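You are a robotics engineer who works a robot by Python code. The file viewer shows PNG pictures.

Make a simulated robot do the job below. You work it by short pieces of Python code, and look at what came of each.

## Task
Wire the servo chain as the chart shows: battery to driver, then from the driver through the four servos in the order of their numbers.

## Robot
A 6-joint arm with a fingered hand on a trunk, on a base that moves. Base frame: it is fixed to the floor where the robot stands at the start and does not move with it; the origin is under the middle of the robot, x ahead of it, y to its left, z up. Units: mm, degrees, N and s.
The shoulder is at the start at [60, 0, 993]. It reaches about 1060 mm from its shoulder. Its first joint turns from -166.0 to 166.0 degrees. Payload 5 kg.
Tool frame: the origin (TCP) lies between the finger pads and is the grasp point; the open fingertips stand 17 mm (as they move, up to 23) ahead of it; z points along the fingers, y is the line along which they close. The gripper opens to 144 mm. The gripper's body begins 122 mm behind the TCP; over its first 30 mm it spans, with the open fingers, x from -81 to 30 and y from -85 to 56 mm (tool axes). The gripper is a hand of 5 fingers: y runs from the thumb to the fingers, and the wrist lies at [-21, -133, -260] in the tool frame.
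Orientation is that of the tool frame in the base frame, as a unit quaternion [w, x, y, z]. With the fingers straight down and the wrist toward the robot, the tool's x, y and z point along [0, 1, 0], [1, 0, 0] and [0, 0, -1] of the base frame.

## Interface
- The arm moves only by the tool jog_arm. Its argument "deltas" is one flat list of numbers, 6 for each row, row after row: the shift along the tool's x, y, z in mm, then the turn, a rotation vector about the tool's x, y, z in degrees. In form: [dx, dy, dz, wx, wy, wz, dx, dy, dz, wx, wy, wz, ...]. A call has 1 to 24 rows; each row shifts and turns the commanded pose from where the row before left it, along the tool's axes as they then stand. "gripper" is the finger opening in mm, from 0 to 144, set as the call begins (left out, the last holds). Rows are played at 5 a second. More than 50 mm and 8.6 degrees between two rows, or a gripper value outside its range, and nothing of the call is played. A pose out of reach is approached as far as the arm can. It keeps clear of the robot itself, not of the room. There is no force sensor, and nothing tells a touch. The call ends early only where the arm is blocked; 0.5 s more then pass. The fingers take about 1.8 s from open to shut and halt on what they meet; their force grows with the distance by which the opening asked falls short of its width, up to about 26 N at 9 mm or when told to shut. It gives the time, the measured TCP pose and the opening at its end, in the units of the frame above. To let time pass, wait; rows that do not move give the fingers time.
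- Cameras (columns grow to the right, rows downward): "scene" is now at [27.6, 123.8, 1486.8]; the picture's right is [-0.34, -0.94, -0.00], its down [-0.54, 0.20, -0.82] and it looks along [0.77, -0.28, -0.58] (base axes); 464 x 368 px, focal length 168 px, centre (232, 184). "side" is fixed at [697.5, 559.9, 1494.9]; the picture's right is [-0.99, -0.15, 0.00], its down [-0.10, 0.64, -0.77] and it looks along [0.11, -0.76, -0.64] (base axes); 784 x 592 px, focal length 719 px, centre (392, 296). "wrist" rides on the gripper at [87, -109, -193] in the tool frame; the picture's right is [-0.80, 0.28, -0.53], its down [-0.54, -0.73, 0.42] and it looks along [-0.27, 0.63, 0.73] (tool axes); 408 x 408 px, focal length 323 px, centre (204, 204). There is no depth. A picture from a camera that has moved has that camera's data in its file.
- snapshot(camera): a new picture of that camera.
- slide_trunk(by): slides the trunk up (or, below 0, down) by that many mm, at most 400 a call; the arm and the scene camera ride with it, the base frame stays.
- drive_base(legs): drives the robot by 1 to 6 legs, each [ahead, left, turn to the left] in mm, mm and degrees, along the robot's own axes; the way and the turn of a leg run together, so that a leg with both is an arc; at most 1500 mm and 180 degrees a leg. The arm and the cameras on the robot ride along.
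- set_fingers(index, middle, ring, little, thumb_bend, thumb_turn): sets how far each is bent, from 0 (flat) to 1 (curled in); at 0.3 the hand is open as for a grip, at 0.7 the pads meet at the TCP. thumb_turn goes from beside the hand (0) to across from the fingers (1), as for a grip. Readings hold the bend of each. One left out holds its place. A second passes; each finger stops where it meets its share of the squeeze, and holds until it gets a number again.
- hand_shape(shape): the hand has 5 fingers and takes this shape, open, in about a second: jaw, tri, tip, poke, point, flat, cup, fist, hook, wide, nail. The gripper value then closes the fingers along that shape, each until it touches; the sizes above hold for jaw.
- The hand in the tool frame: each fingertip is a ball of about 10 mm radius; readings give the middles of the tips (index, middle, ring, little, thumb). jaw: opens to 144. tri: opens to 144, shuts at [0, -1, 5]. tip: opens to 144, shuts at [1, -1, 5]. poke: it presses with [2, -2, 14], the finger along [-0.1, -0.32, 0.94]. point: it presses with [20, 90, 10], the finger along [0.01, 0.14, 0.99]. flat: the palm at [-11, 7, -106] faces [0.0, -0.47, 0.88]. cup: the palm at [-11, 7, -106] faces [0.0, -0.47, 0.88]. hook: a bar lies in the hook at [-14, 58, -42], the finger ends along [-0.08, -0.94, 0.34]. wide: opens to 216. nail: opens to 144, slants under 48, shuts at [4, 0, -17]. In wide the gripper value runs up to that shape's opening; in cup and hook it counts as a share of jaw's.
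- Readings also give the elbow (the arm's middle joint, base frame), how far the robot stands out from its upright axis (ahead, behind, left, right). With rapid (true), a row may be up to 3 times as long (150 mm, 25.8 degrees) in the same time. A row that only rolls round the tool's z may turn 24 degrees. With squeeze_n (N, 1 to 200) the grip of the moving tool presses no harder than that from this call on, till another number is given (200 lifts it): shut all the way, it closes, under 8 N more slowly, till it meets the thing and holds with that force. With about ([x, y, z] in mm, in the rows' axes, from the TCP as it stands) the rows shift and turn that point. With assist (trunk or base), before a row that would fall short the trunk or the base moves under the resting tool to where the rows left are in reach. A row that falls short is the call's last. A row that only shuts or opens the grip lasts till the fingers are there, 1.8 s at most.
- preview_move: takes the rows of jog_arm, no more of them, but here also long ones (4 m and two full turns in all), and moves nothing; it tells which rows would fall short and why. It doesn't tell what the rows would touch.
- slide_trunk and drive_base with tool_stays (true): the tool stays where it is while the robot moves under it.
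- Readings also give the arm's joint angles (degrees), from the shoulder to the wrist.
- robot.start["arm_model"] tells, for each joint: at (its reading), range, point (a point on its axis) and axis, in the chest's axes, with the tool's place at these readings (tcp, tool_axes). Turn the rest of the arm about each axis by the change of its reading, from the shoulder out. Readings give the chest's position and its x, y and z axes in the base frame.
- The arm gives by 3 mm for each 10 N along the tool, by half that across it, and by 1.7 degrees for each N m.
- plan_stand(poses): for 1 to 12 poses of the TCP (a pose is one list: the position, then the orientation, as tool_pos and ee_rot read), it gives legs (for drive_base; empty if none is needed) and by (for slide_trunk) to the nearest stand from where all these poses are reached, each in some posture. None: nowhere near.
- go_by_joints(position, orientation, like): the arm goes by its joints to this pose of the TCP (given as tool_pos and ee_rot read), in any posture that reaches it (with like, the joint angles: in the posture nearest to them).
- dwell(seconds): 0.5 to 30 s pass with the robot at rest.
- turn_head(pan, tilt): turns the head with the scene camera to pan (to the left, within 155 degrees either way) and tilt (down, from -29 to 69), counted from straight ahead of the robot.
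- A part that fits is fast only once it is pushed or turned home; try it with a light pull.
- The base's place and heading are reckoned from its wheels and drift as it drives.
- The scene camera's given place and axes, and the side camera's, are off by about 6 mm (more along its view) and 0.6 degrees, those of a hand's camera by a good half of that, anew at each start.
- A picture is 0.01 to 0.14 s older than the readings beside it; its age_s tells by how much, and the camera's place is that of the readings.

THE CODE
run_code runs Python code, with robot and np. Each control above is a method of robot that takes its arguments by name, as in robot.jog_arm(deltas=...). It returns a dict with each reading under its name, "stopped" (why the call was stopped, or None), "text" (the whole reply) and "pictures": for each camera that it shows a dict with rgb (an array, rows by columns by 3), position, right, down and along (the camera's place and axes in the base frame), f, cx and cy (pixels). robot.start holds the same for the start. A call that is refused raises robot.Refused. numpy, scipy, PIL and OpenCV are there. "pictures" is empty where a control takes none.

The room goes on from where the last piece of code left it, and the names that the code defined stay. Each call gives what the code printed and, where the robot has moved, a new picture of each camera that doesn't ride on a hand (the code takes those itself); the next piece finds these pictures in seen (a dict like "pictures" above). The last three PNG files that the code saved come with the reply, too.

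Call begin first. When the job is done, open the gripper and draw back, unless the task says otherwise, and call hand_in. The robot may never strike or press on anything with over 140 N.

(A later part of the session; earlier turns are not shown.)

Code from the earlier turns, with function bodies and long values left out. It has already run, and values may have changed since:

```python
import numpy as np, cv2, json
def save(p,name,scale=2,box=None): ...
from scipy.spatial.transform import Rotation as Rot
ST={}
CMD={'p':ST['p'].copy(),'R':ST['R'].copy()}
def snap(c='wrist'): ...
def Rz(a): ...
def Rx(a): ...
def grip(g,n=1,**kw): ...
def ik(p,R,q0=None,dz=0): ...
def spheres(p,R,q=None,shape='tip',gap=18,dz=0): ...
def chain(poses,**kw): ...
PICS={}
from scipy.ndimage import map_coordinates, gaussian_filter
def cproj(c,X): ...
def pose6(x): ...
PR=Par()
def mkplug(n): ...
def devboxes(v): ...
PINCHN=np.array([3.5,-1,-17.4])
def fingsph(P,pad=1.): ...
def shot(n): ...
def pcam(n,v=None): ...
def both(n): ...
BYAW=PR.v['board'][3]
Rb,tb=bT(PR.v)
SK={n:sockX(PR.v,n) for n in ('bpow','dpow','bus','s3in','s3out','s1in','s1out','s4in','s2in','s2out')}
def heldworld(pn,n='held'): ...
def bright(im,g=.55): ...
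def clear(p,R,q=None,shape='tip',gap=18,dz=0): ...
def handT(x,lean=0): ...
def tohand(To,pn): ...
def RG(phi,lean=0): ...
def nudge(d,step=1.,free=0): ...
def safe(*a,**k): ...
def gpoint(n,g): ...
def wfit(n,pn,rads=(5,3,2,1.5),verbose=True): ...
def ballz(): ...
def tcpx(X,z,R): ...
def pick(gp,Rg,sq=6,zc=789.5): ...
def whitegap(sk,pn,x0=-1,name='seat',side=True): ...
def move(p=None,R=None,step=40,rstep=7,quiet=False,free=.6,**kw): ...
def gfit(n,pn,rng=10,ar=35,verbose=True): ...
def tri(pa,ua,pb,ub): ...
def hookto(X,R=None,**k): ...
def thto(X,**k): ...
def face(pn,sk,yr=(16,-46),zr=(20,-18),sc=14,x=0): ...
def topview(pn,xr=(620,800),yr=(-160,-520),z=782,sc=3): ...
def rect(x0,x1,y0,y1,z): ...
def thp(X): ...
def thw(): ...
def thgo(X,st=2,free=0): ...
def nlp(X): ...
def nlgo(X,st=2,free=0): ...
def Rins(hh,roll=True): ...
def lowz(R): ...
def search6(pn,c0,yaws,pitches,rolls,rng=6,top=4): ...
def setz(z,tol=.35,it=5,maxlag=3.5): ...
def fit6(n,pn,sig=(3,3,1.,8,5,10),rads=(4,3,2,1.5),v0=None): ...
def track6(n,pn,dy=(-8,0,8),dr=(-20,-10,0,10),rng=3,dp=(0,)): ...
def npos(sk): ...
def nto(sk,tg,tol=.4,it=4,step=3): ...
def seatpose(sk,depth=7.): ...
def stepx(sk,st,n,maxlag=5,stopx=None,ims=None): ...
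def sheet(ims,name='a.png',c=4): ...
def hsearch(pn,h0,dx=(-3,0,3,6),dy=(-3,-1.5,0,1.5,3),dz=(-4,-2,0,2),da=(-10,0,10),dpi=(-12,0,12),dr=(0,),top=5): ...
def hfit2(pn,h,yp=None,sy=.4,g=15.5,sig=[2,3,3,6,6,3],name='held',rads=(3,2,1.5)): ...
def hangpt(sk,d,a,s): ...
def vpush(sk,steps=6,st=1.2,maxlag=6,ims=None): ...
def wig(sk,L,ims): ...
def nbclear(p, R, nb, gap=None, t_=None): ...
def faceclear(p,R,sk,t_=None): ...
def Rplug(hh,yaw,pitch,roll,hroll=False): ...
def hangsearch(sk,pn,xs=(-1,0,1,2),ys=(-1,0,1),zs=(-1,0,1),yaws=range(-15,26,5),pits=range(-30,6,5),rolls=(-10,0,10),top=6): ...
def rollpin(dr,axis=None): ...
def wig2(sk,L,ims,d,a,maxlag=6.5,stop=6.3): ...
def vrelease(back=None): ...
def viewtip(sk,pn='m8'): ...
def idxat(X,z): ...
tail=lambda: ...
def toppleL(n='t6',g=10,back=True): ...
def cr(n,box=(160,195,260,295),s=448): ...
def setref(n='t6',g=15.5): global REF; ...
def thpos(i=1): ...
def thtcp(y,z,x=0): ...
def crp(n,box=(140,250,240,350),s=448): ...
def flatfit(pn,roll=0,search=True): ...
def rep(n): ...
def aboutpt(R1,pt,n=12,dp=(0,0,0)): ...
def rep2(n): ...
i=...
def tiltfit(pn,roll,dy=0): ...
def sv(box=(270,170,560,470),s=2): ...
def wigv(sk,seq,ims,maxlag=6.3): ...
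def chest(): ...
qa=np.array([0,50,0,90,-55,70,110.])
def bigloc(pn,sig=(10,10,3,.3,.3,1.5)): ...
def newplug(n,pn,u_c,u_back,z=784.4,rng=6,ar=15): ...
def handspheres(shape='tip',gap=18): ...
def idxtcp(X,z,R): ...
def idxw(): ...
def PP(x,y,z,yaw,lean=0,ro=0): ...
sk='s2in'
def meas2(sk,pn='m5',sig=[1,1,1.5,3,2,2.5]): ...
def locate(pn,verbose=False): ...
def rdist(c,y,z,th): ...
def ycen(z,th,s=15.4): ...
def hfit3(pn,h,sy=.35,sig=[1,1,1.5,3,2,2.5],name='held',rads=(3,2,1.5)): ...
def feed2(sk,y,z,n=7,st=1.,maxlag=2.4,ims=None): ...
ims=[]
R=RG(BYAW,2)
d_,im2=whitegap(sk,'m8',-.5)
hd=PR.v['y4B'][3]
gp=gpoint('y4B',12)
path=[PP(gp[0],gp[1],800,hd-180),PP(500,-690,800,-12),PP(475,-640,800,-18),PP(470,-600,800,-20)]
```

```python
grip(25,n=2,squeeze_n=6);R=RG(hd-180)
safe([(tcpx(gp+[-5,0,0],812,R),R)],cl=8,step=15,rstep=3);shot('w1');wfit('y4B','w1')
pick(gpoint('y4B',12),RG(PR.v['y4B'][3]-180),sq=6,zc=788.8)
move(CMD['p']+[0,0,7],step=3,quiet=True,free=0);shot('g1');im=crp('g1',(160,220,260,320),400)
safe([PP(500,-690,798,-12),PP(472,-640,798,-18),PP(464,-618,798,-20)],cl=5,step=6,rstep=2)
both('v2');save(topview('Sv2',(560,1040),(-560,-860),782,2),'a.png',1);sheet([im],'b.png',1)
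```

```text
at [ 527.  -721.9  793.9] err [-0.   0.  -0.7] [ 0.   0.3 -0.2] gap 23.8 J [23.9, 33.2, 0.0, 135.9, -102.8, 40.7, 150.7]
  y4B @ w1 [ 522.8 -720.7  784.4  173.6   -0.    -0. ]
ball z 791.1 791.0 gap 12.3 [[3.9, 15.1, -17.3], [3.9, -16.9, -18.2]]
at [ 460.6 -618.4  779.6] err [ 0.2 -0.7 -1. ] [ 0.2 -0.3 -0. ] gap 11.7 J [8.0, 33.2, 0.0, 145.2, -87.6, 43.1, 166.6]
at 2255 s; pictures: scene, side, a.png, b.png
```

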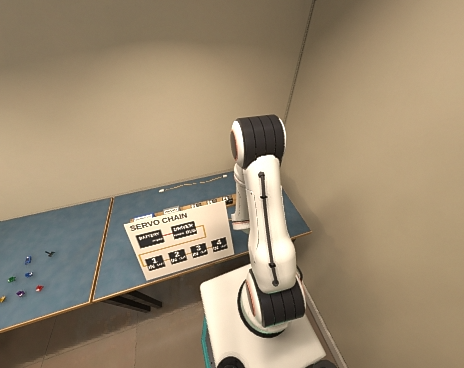

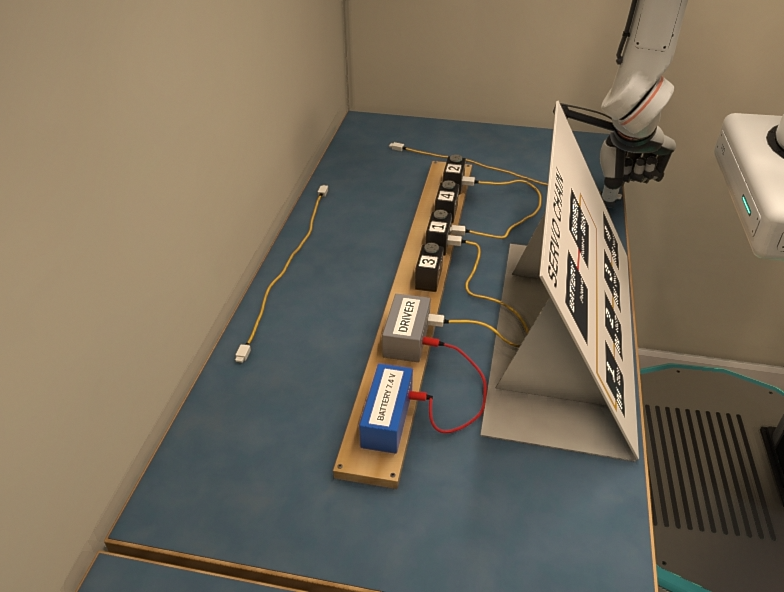

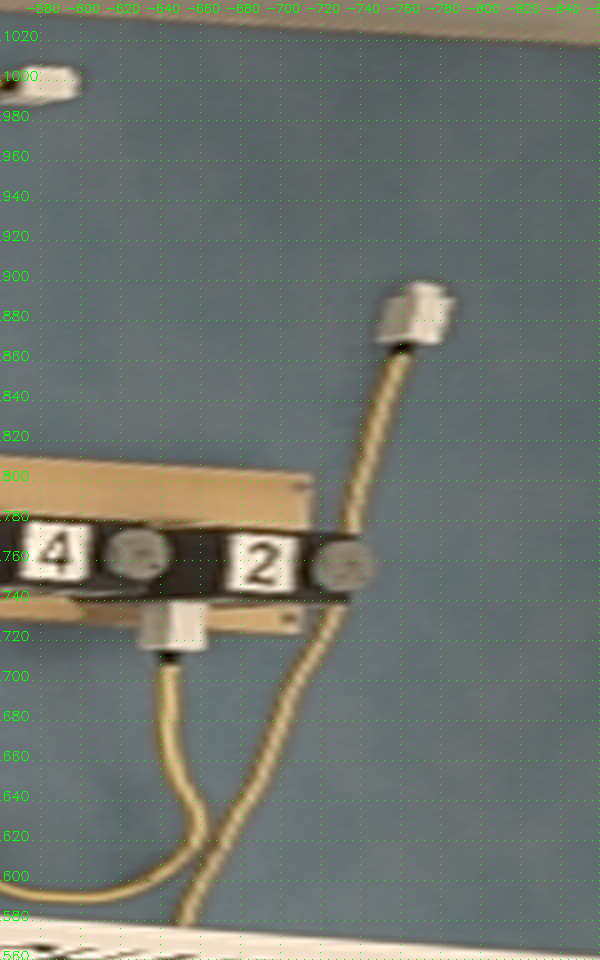

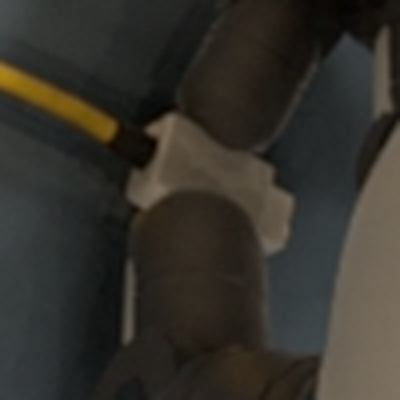

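```python
path=[PP(470,-635,820,-30),PP(490,-650,822,-38),PP(500,-650,799,-38)]
safe(path,cl=8,step=5,rstep=2,verbose=True)
move(CMD['p']+[0,0,790.3-ballz()],step=2.5,quiet=True,free=0);grip(0,n=4)
grip(25,n=4);move(CMD['p']+[0,0,18],step=5,quiet=True);move(CMD['p']+Rz(-38)@[-7,0,0],step=5,quiet=True)
shot('g4');PR.add('y4B',[491,-643,784.4,142,0,0],[6,6,.01,15,.01,.01]);mkplug('y4B');gfit('y4B','g4',6,15);save(bright(PICS['g4']['rgb'],.8),'a.png',2)
```

```text
{'chart': 58, 'dev': 179, 'table': 18, 'wall': 400, 'rwall': 179, 'jump': 8, 'err': np.float64(0.0), 'j6': 45} [ 11.1  29.9   0.  141.3 -73.7  47.1 154.9]
{'chart': 52, 'dev': 166, 'table': 31, 'wall': 372, 'rwall': 169, 'jump': 4, 'err': np.float64(0.0), 'j6': 49} [ 13.5  31.9   0.  134.8 -65.7  51.1 148.9]
{'chart': 42, 'dev': 141, 'table': 9, 'wall': 362, 'rwall': 170, 'jump': 2, 'err': np.float64(0.0), 'j6': 50} [ 13.1  36.6   0.  131.9 -66.6  49.9 151.4]
at [ 497.7 -648.9  782.2] err [ 1.1 -0.3  0.6] [ 0.1 -0.  -0.3] gap 11.7 J [13.3, 36.5, 0.0, 131.8, -66.4, 50.0, 151.3]
  search [ 483.2 -644.3  784.4  153.     0.     0. ] 544.0
  y4B @ g4 [ 484.9 -645.8  784.4  156.9   -0.     0. ]
at 2266 s; pictures: scene, side, a.png
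```

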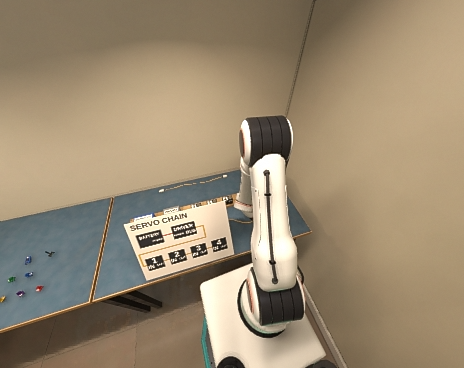

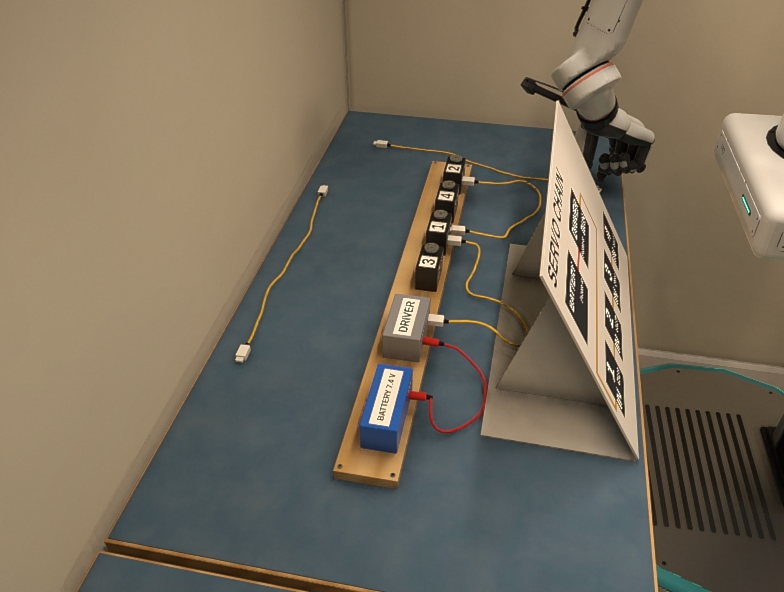

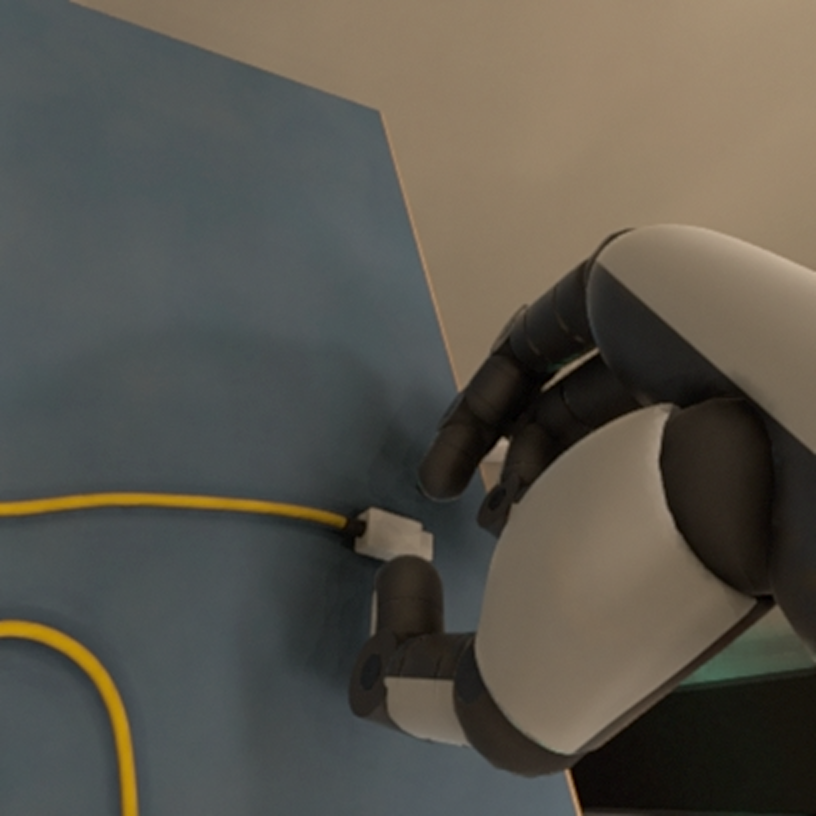

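```python
safe([PP(520,-690,890,-20),PP(740,-740,900,5),PP(870,-755,840,5)],cl=10,step=20,rstep=4)
shot('w0');PR.add('y4A',[924,-765,784.4,-10,0,0],[6,6,.01,15,.01,.01]);mkplug('y4A');gfit('y4A','w0',12,15);save(bright(PICS['w0']['rgb'],.8),'a.png',2)
hd=PR.v['y4A'][3];gp=gpoint('y4A',15)
for dy in (0,10,18):
  for lean in (0,-4):
    R=RG(hd+dy,lean);p=tcpx(gp,791,R);q,e=ik(p,R,qa);print(dy,lean,np.round(q),clear(p,R,q,'nail',25))
```

```text
at [ 865.7 -755.8  823.3] err [-0.9  0.5  0.7] [-0.   0.1  0.2] gap 26.1 J [15.7, 57.3, 0.0, 75.4, -66.0, 53.0, 91.9]
  search [ 923.1 -767.3  784.4   -5.     0.     0. ] 736.0
  y4A @ w0 [ 922.9 -766.8  784.4   -5.9   -0.    -0. ]
0 0 [ 15.  74.   0.  51. -63.  68.  88.] {'chart': 127, 'dev': 120, 'table': 1, 'wall': -7, 'rwall': 67}
0 -4 [ 15.  71.   0.  57. -64.  61.  96.] {'chart': 132, 'dev': 112, 'table': 1, 'wall': 6, 'rwall': 68}
10 0 [ 16.  70.   0.  59. -64.  57.  88.] {'chart': 137, 'dev': 123, 'table': 1, 'wall': 14, 'rwall': 68}
10 -4 [ 16.  67.   0.  64. -66.  51.  95.] {'chart': 141, 'dev': 116, 'table': 1, 'wall': 27, 'rwall': 67}
18 0 [ 17.  67.   0.  64. -65.  48.  87.] {'chart': 144, 'dev': 116, 'table': 1, 'wall': 33, 'rwall': 69}
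18 -4 [ 17.  65.   0.  69. -67.  43.  94.] {'chart': 148, 'dev': 113, 'table': 1, 'wall': 45, 'rwall': 68}
at 2273 s; pictures: scene, side, a.png
```

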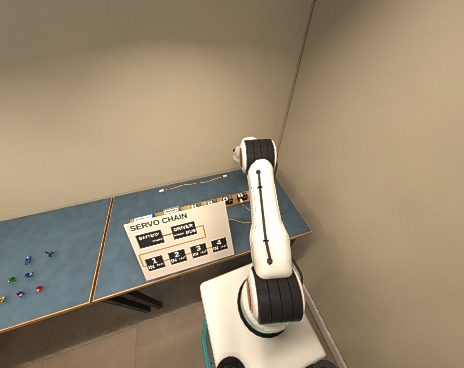

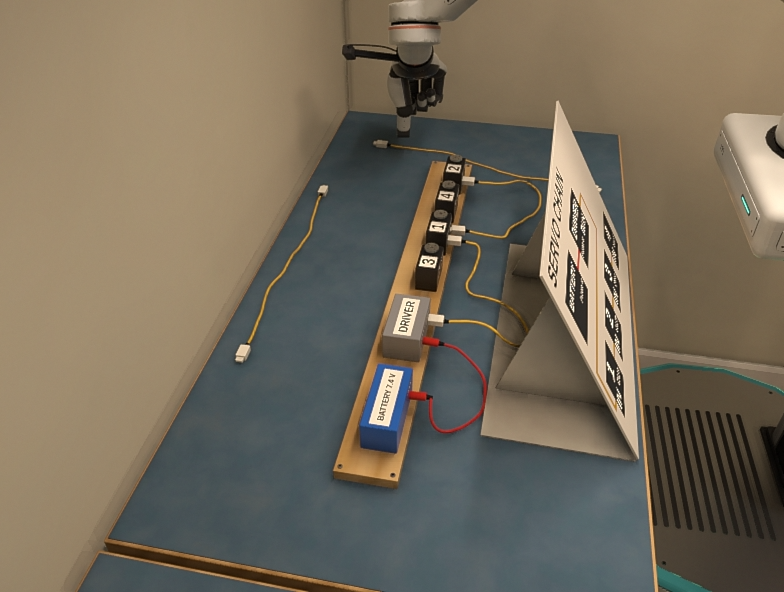

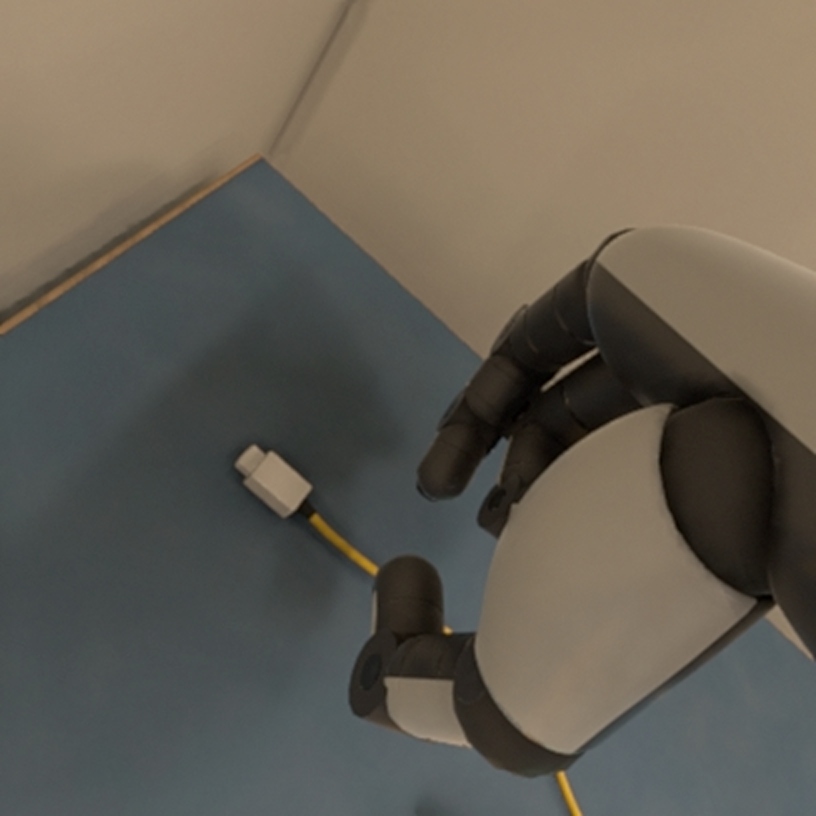

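```python
R=RG(hd+10,-2);move(tcpx(gpoint('y4A',22),806,R),R,step=10,quiet=True);shot('w1');wfit('y4A','w1')
pick(gpoint('y4A',14),R,sq=6,zc=788.6);shot('g0')
h=tohand(pose6(PR.v['y4A']),'g0');move(CMD['p']+[0,0,12],step=3,quiet=True,free=0);shot('g1')
h[3]=-3;im=hfit3('g1',np.array([17.5,-.5,11.3,-4,0,0]),sig=[2,2,2,6,5,5],rads=(4,3,2,1.5));grip(0,n=2,squeeze_n=8)
B5=(350,60,640,260);ims=[]
for P_ in [PP(895,-750,860,20),PP(865,-720,905,35),PP(825,-690,905,35)]:
    safe([P_],cl=8,step=8,rstep=3);ims.append(sv(B5))
sheet(ims,'a.png',3);sheet([im],'b.png',1)
```

```text
y4A @ w1 [ 923.  -768.   784.4   -6.1    0.    -0. ]
ball z 790.4 790.4 gap 11.4 [[4.7, 15.0, -16.3], [3.5, -17.3, -18.0]]
  held@ g1 [17.8, -1.5, 10.1, -4.5, 3.4, -0.6] +- [0.2, 0.3, 0.5, 1.0, 1.4, 2.4] gap 9.5
at [ 892.  -751.7  844.5] err [-0.1  0.4  1.9] [0.1 0.  0. ] gap 8.1 J [16.7, 54.5, 0.0, 77.3, -64.5, 42.4, 83.1]
at [ 862.  -722.5  887. ] err [-0.7  0.3 -0.6] [ 0.2 -0.4 -0.2] gap 8.1 J [17.5, 42.3, 0.0, 92.7, -66.1, 29.2, 80.2]
at [ 821.9 -694.7  886. ] err [-0.8 -1.9 -1.6] [0.3 0.2 0. ] gap 8.2 J [16.1, 36.9, 0.0, 102.4, -72.7, 27.8, 89.2]
at 2287 s; pictures: scene, side, a.png, b.png
```

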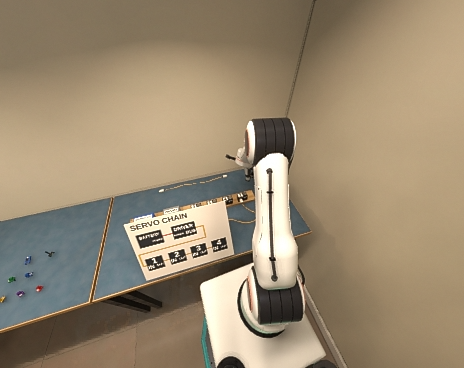

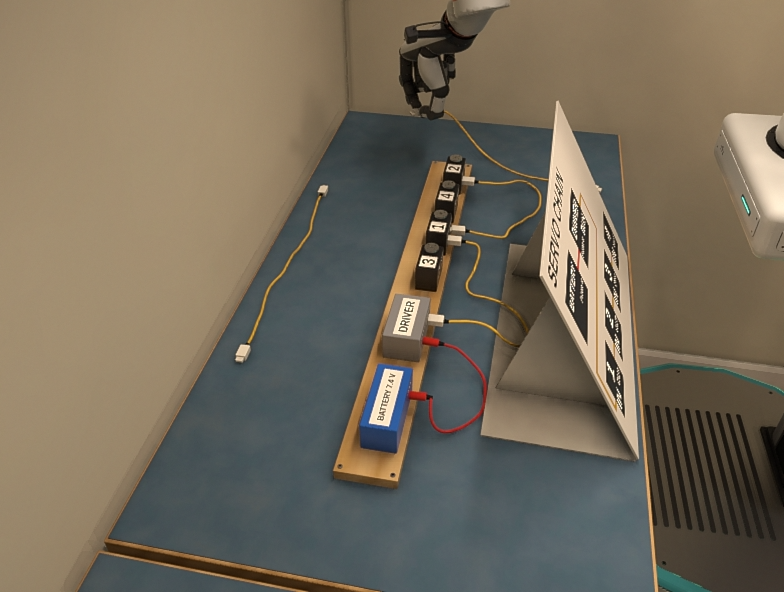

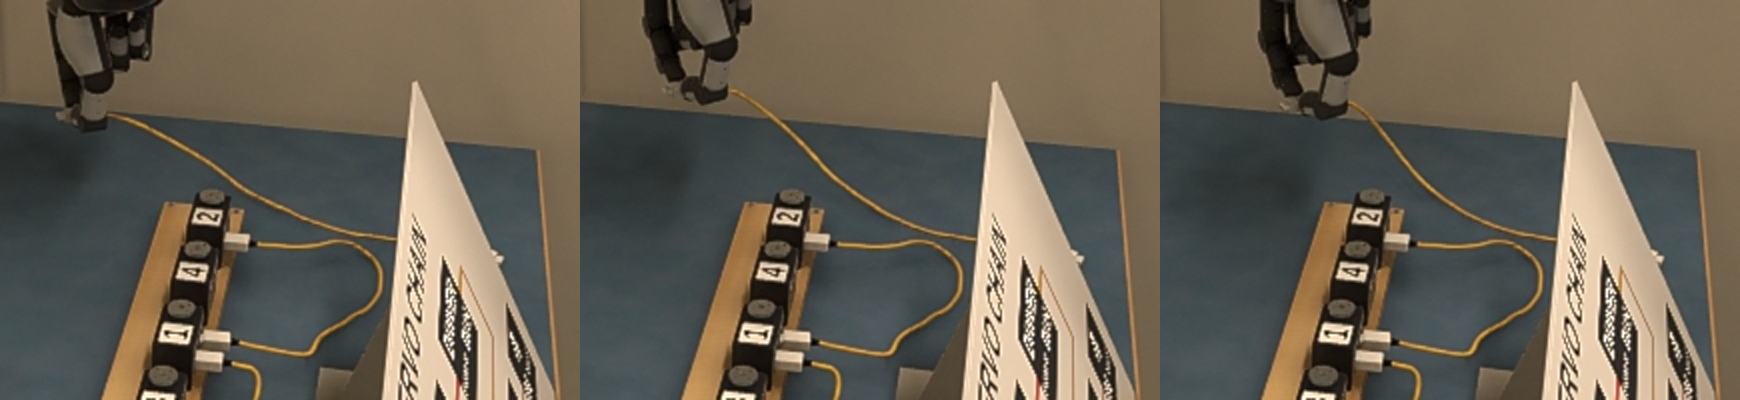

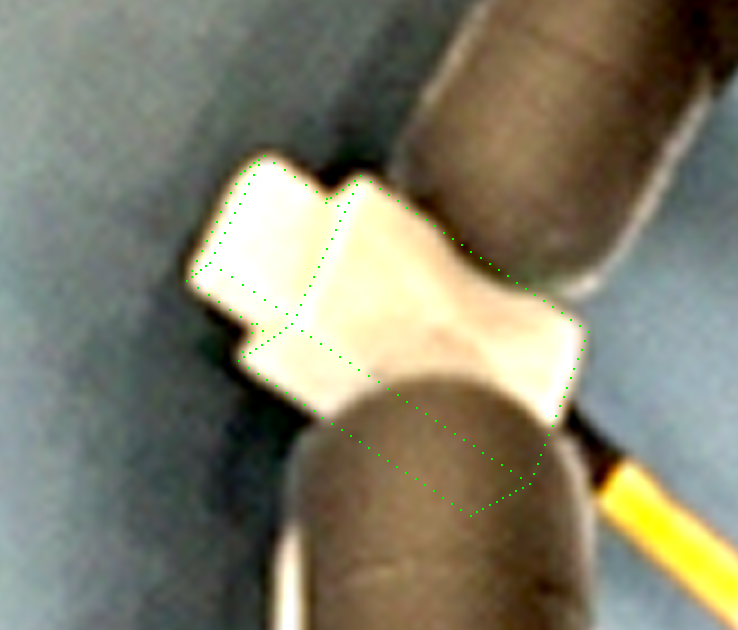

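```python
safe([PP(800,-690,880,15)],cl=8,step=8,rstep=3)
shot('e0');locate('e0',True)
def boardview(pn,xr=(-25,85),yr=(-40,-110),z=798.5,sc=8):
    xs=np.arange(xr[1],xr[0],-1/sc);ys=np.arange(yr[0],yr[1],-1/sc);Y,X=np.meshgrid(ys,xs)
    W=np.stack([X,Y,np.zeros_like(X)],-1)@Rb.T+tb;W[...,2]=z
    u=cproj(pcam(pn),W)-.5
    im=bright(cv2.remap(PICS[pn]['rgb'],u[...,0].astype(np.float32),u[...,1].astype(np.float32),cv2.INTER_CUBIC),.8).copy()
    for x in range(int(np.ceil(xr[0]/10)*10),xr[1],10): i=int((xr[1]-x)*sc);im[min(i,im.shape[0]-1),::8]=(0,255,0);cv2.putText(im,str(x),(2,i),0,.45,(0,255,0),1)
    for y in range(int(np.ceil(yr[1]/10)*10),yr[0],10): i=int((yr[0]-y)*sc);im[::8,min(i,im.shape[1]-1)]=(0,255,0);cv2.putText(im,str(y),(i-15,12),0,.4,(0,255,0),1)
    return im
locate('b1');locate('m8')
sheet([boardview('e0'),boardview('m5'),boardview('m8')],'a.png',3);save(bright(PICS['e0']['rgb'],.8),'b.png',2);print(tb)
```

```text
at [ 797.2 -691.5  863.4] err [0.3 0.4 0.8] [-0.1 -0.   0.2] gap 8.2 J [12.6, 40.1, 0.0, 101.3, -73.8, 42.9, 102.2]
e0 dp [0.0, 1.6, 0.5, 0.0, 0.0, 0.0] [1.0, 1.0, 1.0, 0.15, 0.15, 0.15]
[ 735.4 -601.3  839.6]
at 2289 s; pictures: scene, side, a.png, b.png
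```

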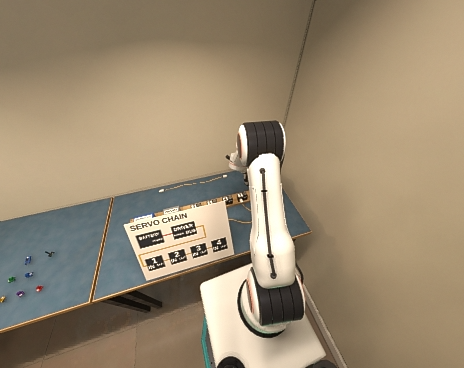

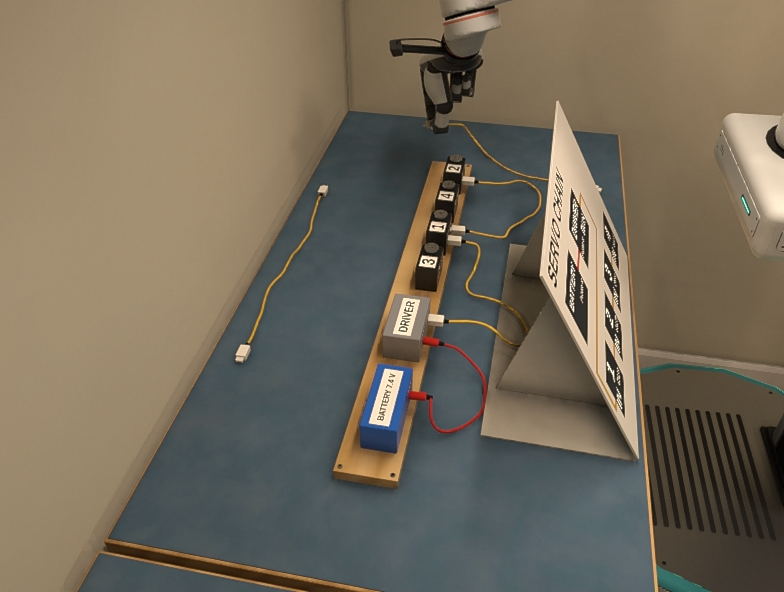

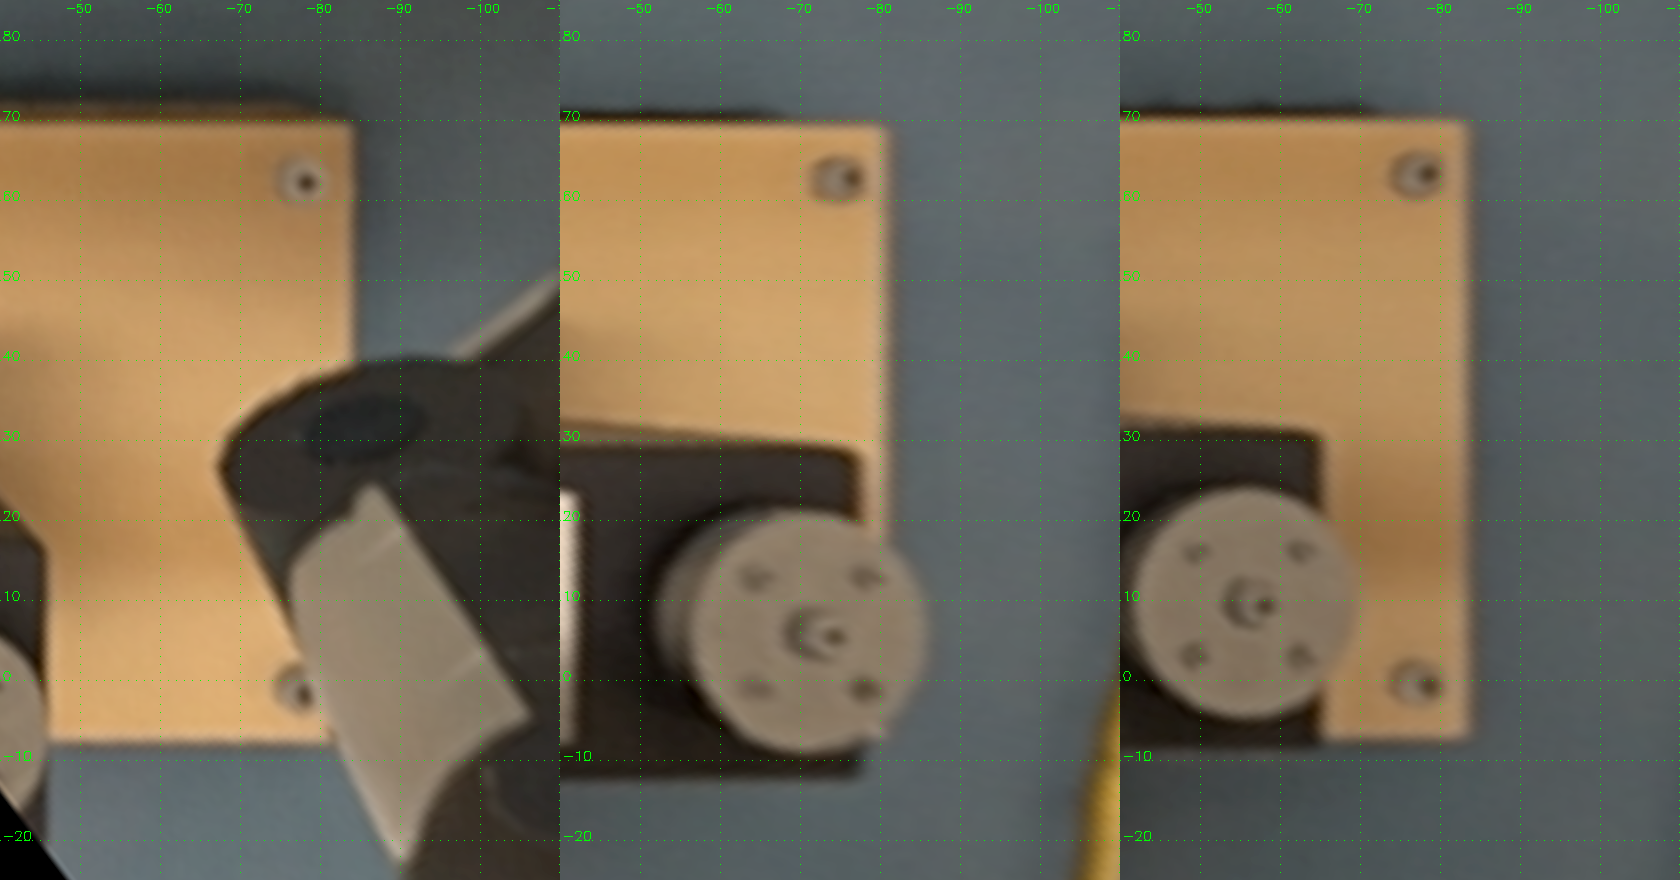

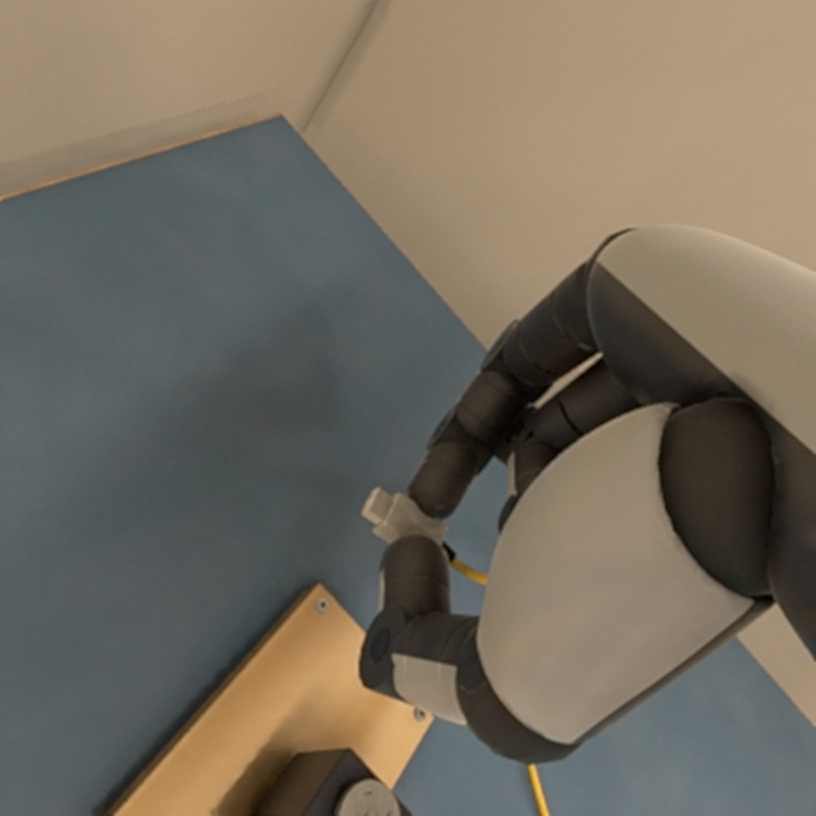

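```python
def bfit(pns,v0=(-86,69.5,-7.5,796)):
    PR.add('bend',list(v0),[3,3,3,4])
    def f(v):
        y,x1,x0,z=v['bend'];zz=z-tb[2]
        E=[(np.array([32,y,zz]),np.array([x1,y,zz])),(np.array([x1,y,zz]),np.array([x1,y+45,zz]))]
        return E
    # direct edge sampling
    from scipy.optimize import least_squares as ls
    obs=[]
    for pn in pns:
        im=boardview(pn,z=798.5).astype(float);w=im[...,0]-im[...,2]
        for x in range(42,68,3):
            i=int((85-x)*8);row=w[i-3:i+4].mean(0);row=gaussian_filter(row,2);g=np.diff(row);j0=int((-40+78)*8)
            j=j0+np.argmin(g[j0:j0+110]);y=-40-(j+.5)/8
            obs.append((pn,x,y))
    rays=[]
    for pn,x,y in obs:
        W=Rb@[x,y,0]+tb;W[2]=798.5;o=pcam(pn)[0];rays.append((o,W-o,pn))
    def res(p): return [ (Rb.T@(o+d*(p[1]-o[2])/d[2]-tb))[1]-p[0] for o,d,_ in rays]
    s=ls(res,[-85,796],loss='soft_l1');r=np.array(res(s.x));print(s.x,{pn:np.round(np.median([a for a,(_,_,q) in zip(r,rays) if q==pn]),2) for pn in pns});return s.x
for n in ('m5','m6','k390','k401','m8','b1'): locate(n)
bfit(['m5','m6','k390','k401','m8','b1','e0']);bfit(['m5','m6','k390','k401','m8','b1'])
```

```text
[-87.4 793.5] {'m5': np.float64(-0.53), 'm6': np.float64(0.18), 'k390': np.float64(0.22), 'k401': np.float64(0.34), 'm8': np.float64(-0.95), 'b1': np.float64(-0.82), 'e0': np.float64(0.69)}
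[-91.  790.5] {'m5': np.float64(-0.55), 'm6': np.float64(-0.1), 'k390': np.float64(-0.03), 'k401': np.float64(0.07), 'm8': np.float64(-0.1), 'b1': np.float64(-0.05)}
at 2289 s; pictures: none, as the robot has not moved
```

```python
shot('g2');hfit3('g2',PR.v['held'].copy(),sig=[2,2,2,4,4,4]);hh=PR.v['held'].copy()
Rl=Rplug(hh,-1,0,0,hroll=True)
def plugat(hh,R,x,y,z):
    W=Rb@[x,y,0]+tb;W[2]=z;return W-R@handT(hh)[1]
safe([(plugat(hh,Rl,60,-82,830),Rl),(plugat(hh,Rl,60,-82,806),Rl)],cl=1,step=6,rstep=3,verbose=True)
ims=[]
for i in range(7):
    move(CMD['p']+[0,0,-1.6],step=1.6,quiet=True,free=0);shot('e%d'%i);R_,t_=heldworld('e%d'%i);print(np.round(t_[2]-4.4,1),np.round(CMD['p']-ST['p'],1))
    if (CMD['p']-ST['p'])[2]<-1.8: break
save(bright(PICS['e%d'%i]['rgb'],.8),'a.png',5,(110,190,290,350));both('v2');print(i)
```

```text
held@ g2 [18.0, -1.8, 9.3, -6.1, 5.4, 3.6] +- [0.3, 0.4, 0.6, 1.1, 1.6, 1.8] gap 8.2
{'chart': 79, 'dev': -6, 'table': 45, 'wall': 156, 'rwall': 140, 'jump': 9, 'err': np.float64(0.0), 'j6': 45} [  9.5  45.1   0.  103.8 -83.9  48.7 127.1]
{'chart': 70, 'dev': -7, 'table': 21, 'wall': 164, 'rwall': 144, 'jump': 3, 'err': np.float64(0.0), 'j6': 48} [  9.5  48.2   0.  102.7 -85.8  48.  130.2]
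NOT MOVED
Traceback (most recent call last):
  File "code450", line 5, in <module>
    safe([(plugat(hh,Rl,60,-82,830),Rl),(plugat(hh,Rl,60,-82,806),Rl)],cl=1,step=6,rstep=3,verbose=True)
    ~~~~^^^^^^^^^^^^^^^^^^^^^^^^^^^^^^^^^^^^^^^^^^^^^^^^^^^^^^^^^^^^^^^^^^^^^^^^^^^^^^^^^^^^^^^^^^^^^^^^
  File "code78", line 4, in safe
    if not _safe(*a,**k): raise Halt('safe')
                          ^^^^^^^^^^^^^^^^^^
Halt: safe
at 2289 s; pictures: none, as the robot has not moved
```

```python
def boxclear(p,R,gap=10,verbose=False):
    S=spheres(np.array(p,float),R,None,'nail',gap);t_=np.array([[4.5,gap/2+10.3,-16.2],[3,-gap/2-11.1,-18.2]])
    S=np.vstack([S,fingsph(dict(tips=t_,shape='nail',tR=R,tp=p),pad=0)]);X=(S[:,:3]-tb)@Rb;best=(999,None)
    for lo,hi in devboxes(PR.v):
        d=np.linalg.norm(np.maximum(np.maximum(np.array(lo)-X,X-np.array(hi)),0),axis=1)-S[:,3];i=d.argmin()
        if d[i]<best[0]: best=(round(d[i],1),np.round(R.T@(S[i,:3]-p)).tolist())
    return best
print(PR.v['sbody'])
Rl=Rplug(hh,-1,2,0,hroll=False)
for x in (60,63,66,70):
    print(x,boxclear(plugat(hh,Rl,x,-83,798),Rl),boxclear(plugat(hh,Rl,x,-83,798)+[0,0,3],Rl,25),boxclear(plugat(np.array([20,0,12.8,0,0,-25.]),RG(BYAW)@Rx(25),x,-83,798),RG(BYAW)@Rx(25),18))
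```

```text
[33. 29. 41.]
60 (np.float64(-10.3), [2.0, -58.0, -45.0]) (np.float64(-10.3), [2.0, -58.0, -45.0]) (np.float64(2.4), [3.0, -51.0, -22.0])
63 (np.float64(-7.3), [2.0, -58.0, -45.0]) (np.float64(-7.3), [2.0, -58.0, -45.0]) (np.float64(4.5), [3.0, -51.0, -22.0])
66 (np.float64(-5.3), [2.0, -62.0, -70.0]) (np.float64(-4.3), [2.0, -58.0, -45.0]) (np.float64(6.8), [3.0, -51.0, -22.0])
70 (np.float64(-2.3), [2.0, -62.0, -70.0]) (np.float64(-0.4), [2.0, -62.0, -70.0]) (np.float64(10.2), [3.0, -51.0, -22.0])
at 2289 s; pictures: none, as the robot has not moved
```

```python
for x in (68,72,75):
  for ro in (0,6,10):
    Rl=Rplug(hh,-4,2,ro,hroll=False);print(x,ro,boxclear(plugat(hh,Rl,x,-84,798),Rl),boxclear(plugat(hh,Rl,x,-84,798),Rl,20))
```

```text
68 0 (np.float64(-1.3), [2.0, -62.0, -70.0]) (np.float64(-1.3), [2.0, -62.0, -70.0])
68 6 (np.float64(0.8), [2.0, -58.0, -45.0]) (np.float64(0.8), [2.0, -58.0, -45.0])
68 10 (np.float64(1.0), [2.0, -58.0, -45.0]) (np.float64(1.0), [2.0, -58.0, -45.0])
72 0 (np.float64(2.0), [2.0, -62.0, -70.0]) (np.float64(2.0), [2.0, -62.0, -70.0])
72 6 (np.float64(4.8), [2.0, -58.0, -45.0]) (np.float64(4.8), [2.0, -58.0, -45.0])
72 10 (np.float64(5.0), [2.0, -58.0, -45.0]) (np.float64(5.0), [2.0, -58.0, -45.0])
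75 0 (np.float64(4.7), [2.0, -62.0, -70.0]) (np.float64(4.7), [2.0, -62.0, -70.0])
75 6 (np.float64(7.8), [2.0, -62.0, -70.0]) (np.float64(7.8), [2.0, -62.0, -70.0])
75 10 (np.float64(7.9), [2.0, -58.0, -45.0]) (np.float64(7.9), [2.0, -58.0, -45.0])
at 2289 s; pictures: none, as the robot has not moved
```

```python
Rl=Rplug(hh,-4,2,0,hroll=False)
safe([(plugat(hh,Rl,76,-86,860),Rl)],cl=8,dev=-10,step=6,rstep=3)
safe([(plugat(hh,Rl,74,-84,825),Rl),(plugat(hh,Rl,73.5,-84,806),Rl)],cl=8,dev=-20,step=5,rstep=3)
for i in range(8):
    move(CMD['p']+[0,0,-1.6],step=1.6,quiet=True,free=0);shot('e%d'%i);R_,t_=heldworld('e%d'%i);print(np.round(t_[2]-4.4,1),round(ballz(),1),np.round(CMD['p']-ST['p'],1))
    if (CMD['p']-ST['p'])[2]<-1.6: break
save(bright(PICS['e%d'%i]['rgb'],.8),'a.png',5,(110,190,290,350));both('v2');print(i)
```

```text
at [ 789.8 -690.   851. ] err [ 0.9 -0.5  1.3] [-0.3 -0.2 -0.2] gap 8.2 J [10.7, 43.2, 0.0, 98.6, -71.7, 51.9, 113.1]
at [ 786.6 -688.9  795.4] err [ 0.1 -1.6 -0.3] [ 0.2 -0.2 -0.1] gap 9.6 J [10.9, 49.5, 0.0, 97.1, -74.7, 48.5, 119.7]
800.1 811.4 [ 0.6 -0.8  0.1]
798.4 810.4 [ 1.1 -0.9 -0.5]
796.5 808.1 [ 0.7 -1.   0.2]
795.9 807.4 [-0.  -0.7 -0.7]
793.1 807.1 [-0.1  0.2 -2. ]
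4
at 2298 s; pictures: scene, side, a.png
```

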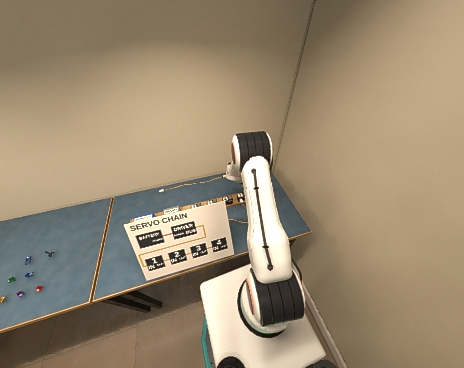

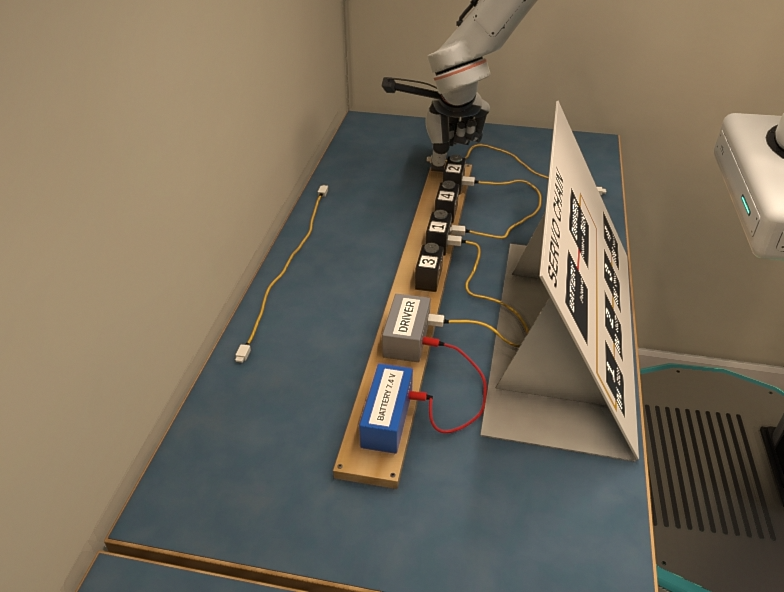

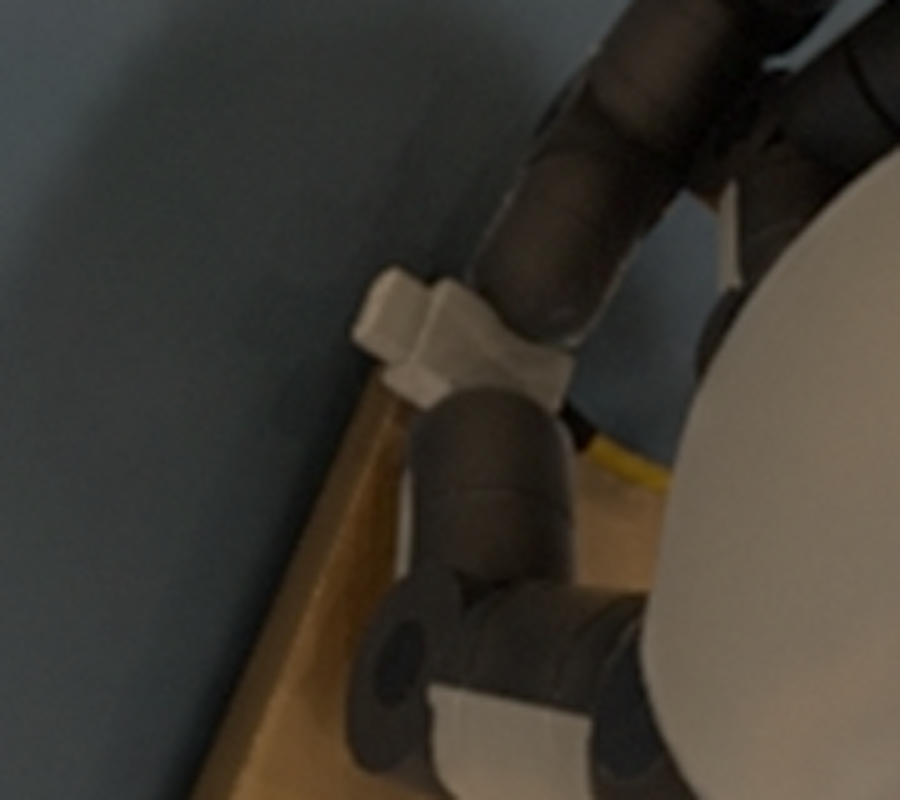

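```python
ZB=795.
def footview(pn,T):
    im=boardview(pn,xr=(15,95),yr=(-55,-115),z=ZB,sc=9);Rp,tp=T
    P4=[Rb.T@(tp+Rp@q-tb) for q in ([0,7.1,-4.4],[-22,7.1,-4.4],[-22,-7.1,-4.4],[0,-7.1,-4.4])]
    cv2.polylines(im,[np.array([[(-55-p[1])*9,(95-p[0])*9] for p in P4],np.int32)],True,(255,0,0),1);print(np.round(np.array(P4)+[0,0,tb[2]],1).tolist());return im
im1=hfit3('e4',PR.v['held'].copy(),sig=[2,2,2,4,4,4]);ims=[footview('e4',heldworld('e4')),footview('e2',heldworld('e2'))]
sheet(ims,'a.png',2);print(np.round(Rot.from_matrix(Rb.T@heldworld('e4')[0]).as_euler('ZYX',degrees=True),1))
Sx=snap('scene');save(bright(Sx['rgb'],.8),'b.png',8,(200,150,330,250))
```

```text
held@ e4 [18.1, -1.5, 9.6, -4.7, 6.8, 1.1] +- [0.2, 0.4, 0.6, 1.0, 1.5, 1.8] gap 10.4
[[74.0, -75.2, 793.6], [52.1, -74.1, 794.9], [51.4, -88.3, 794.6], [73.3, -89.3, 793.3]]
[[73.7, -76.3, 797.0], [51.8, -75.2, 798.3], [51.1, -89.4, 798.0], [73.0, -90.4, 796.7]]
[-2.7  3.5  1.3]
at 2298 s; pictures: a.png, b.png
```

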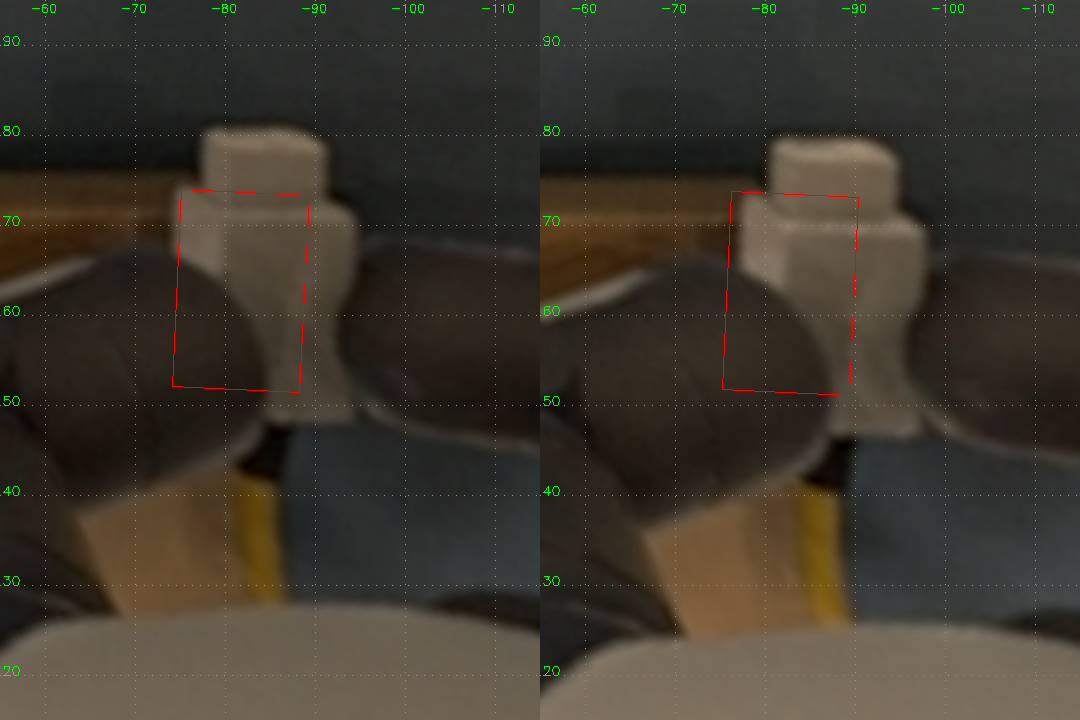

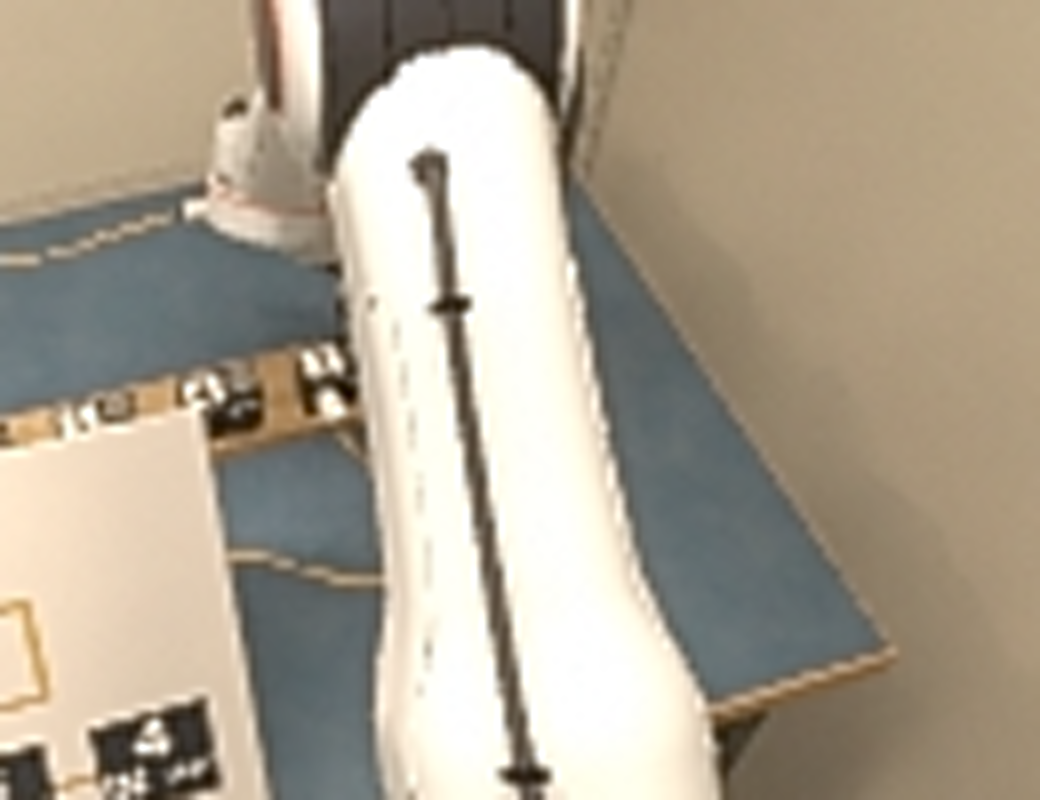

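```python
grip(0,n=3,squeeze_n=2.5)
AP=np.array([3.5,-6.5,-14.]);ims=[];ax=Rb@Rz(-2.7)@[1,0,0]
def rollabout(dr,pt,n=5,dp=(0,0,0)):
    aboutpt(Rot.from_rotvec(np.radians(dr)*ax).as_matrix()@CMD['R'],pt,n,dp)
def heldrep(pn,dro=0,sig=[1.5,2,2,4,4,6],rads=(4,3,2,1.5)):
    shot(pn);h=PR.v['held'].copy();h[5]+=dro;im=hfit3(pn,h,sig=sig,rads=rads);R_,t_=heldworld(pn)
    print('   world ang',np.round(Rot.from_matrix(Rb.T@R_).as_euler('ZYX',degrees=True),1),'pos',np.round(Rb.T@(t_-tb)+[0,0,tb[2]],1),'lag',np.round(Rb.T@(ST['p']-CMD['p']),1));return cv2.resize(im,(492,420))
for i in range(3):
    rollabout(5,AP);ims.append(heldrep('e%d'%i,-3))
sheet(ims,'a.png',3)
```

```text
held@ e0 [17.8, -1.2, 9.8, -3.4, 7.2, 0.9] +- [0.2, 0.3, 0.5, 1.0, 1.3, 1.7] gap 9.4
   world ang [-0.8  3.9  5.6] pos [ 73.2 -82.6 800.3] lag [ 0.5 -1.3  2.8]
  held@ e1 [17.5, -1.6, 10.1, -4.1, 7.0, -4.1] +- [0.2, 0.3, 0.5, 1.0, 1.5, 1.4] gap 9.4
   world ang [-1.1  3.4  5.6] pos [ 73.4 -83.9 799.3] lag [-0.2 -1.4  1.2]
  held@ e2 [17.3, -1.8, 9.8, -4.4, 8.0, -9.6] +- [0.2, 0.3, 0.5, 1.0, 1.5, 1.3] gap 9.4
   world ang [-0.9  4.4  5.2] pos [ 72.7 -84.6 799. ] lag [ 1.7 -1.2  2.4]
at 2302 s; pictures: scene, side, a.png
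```

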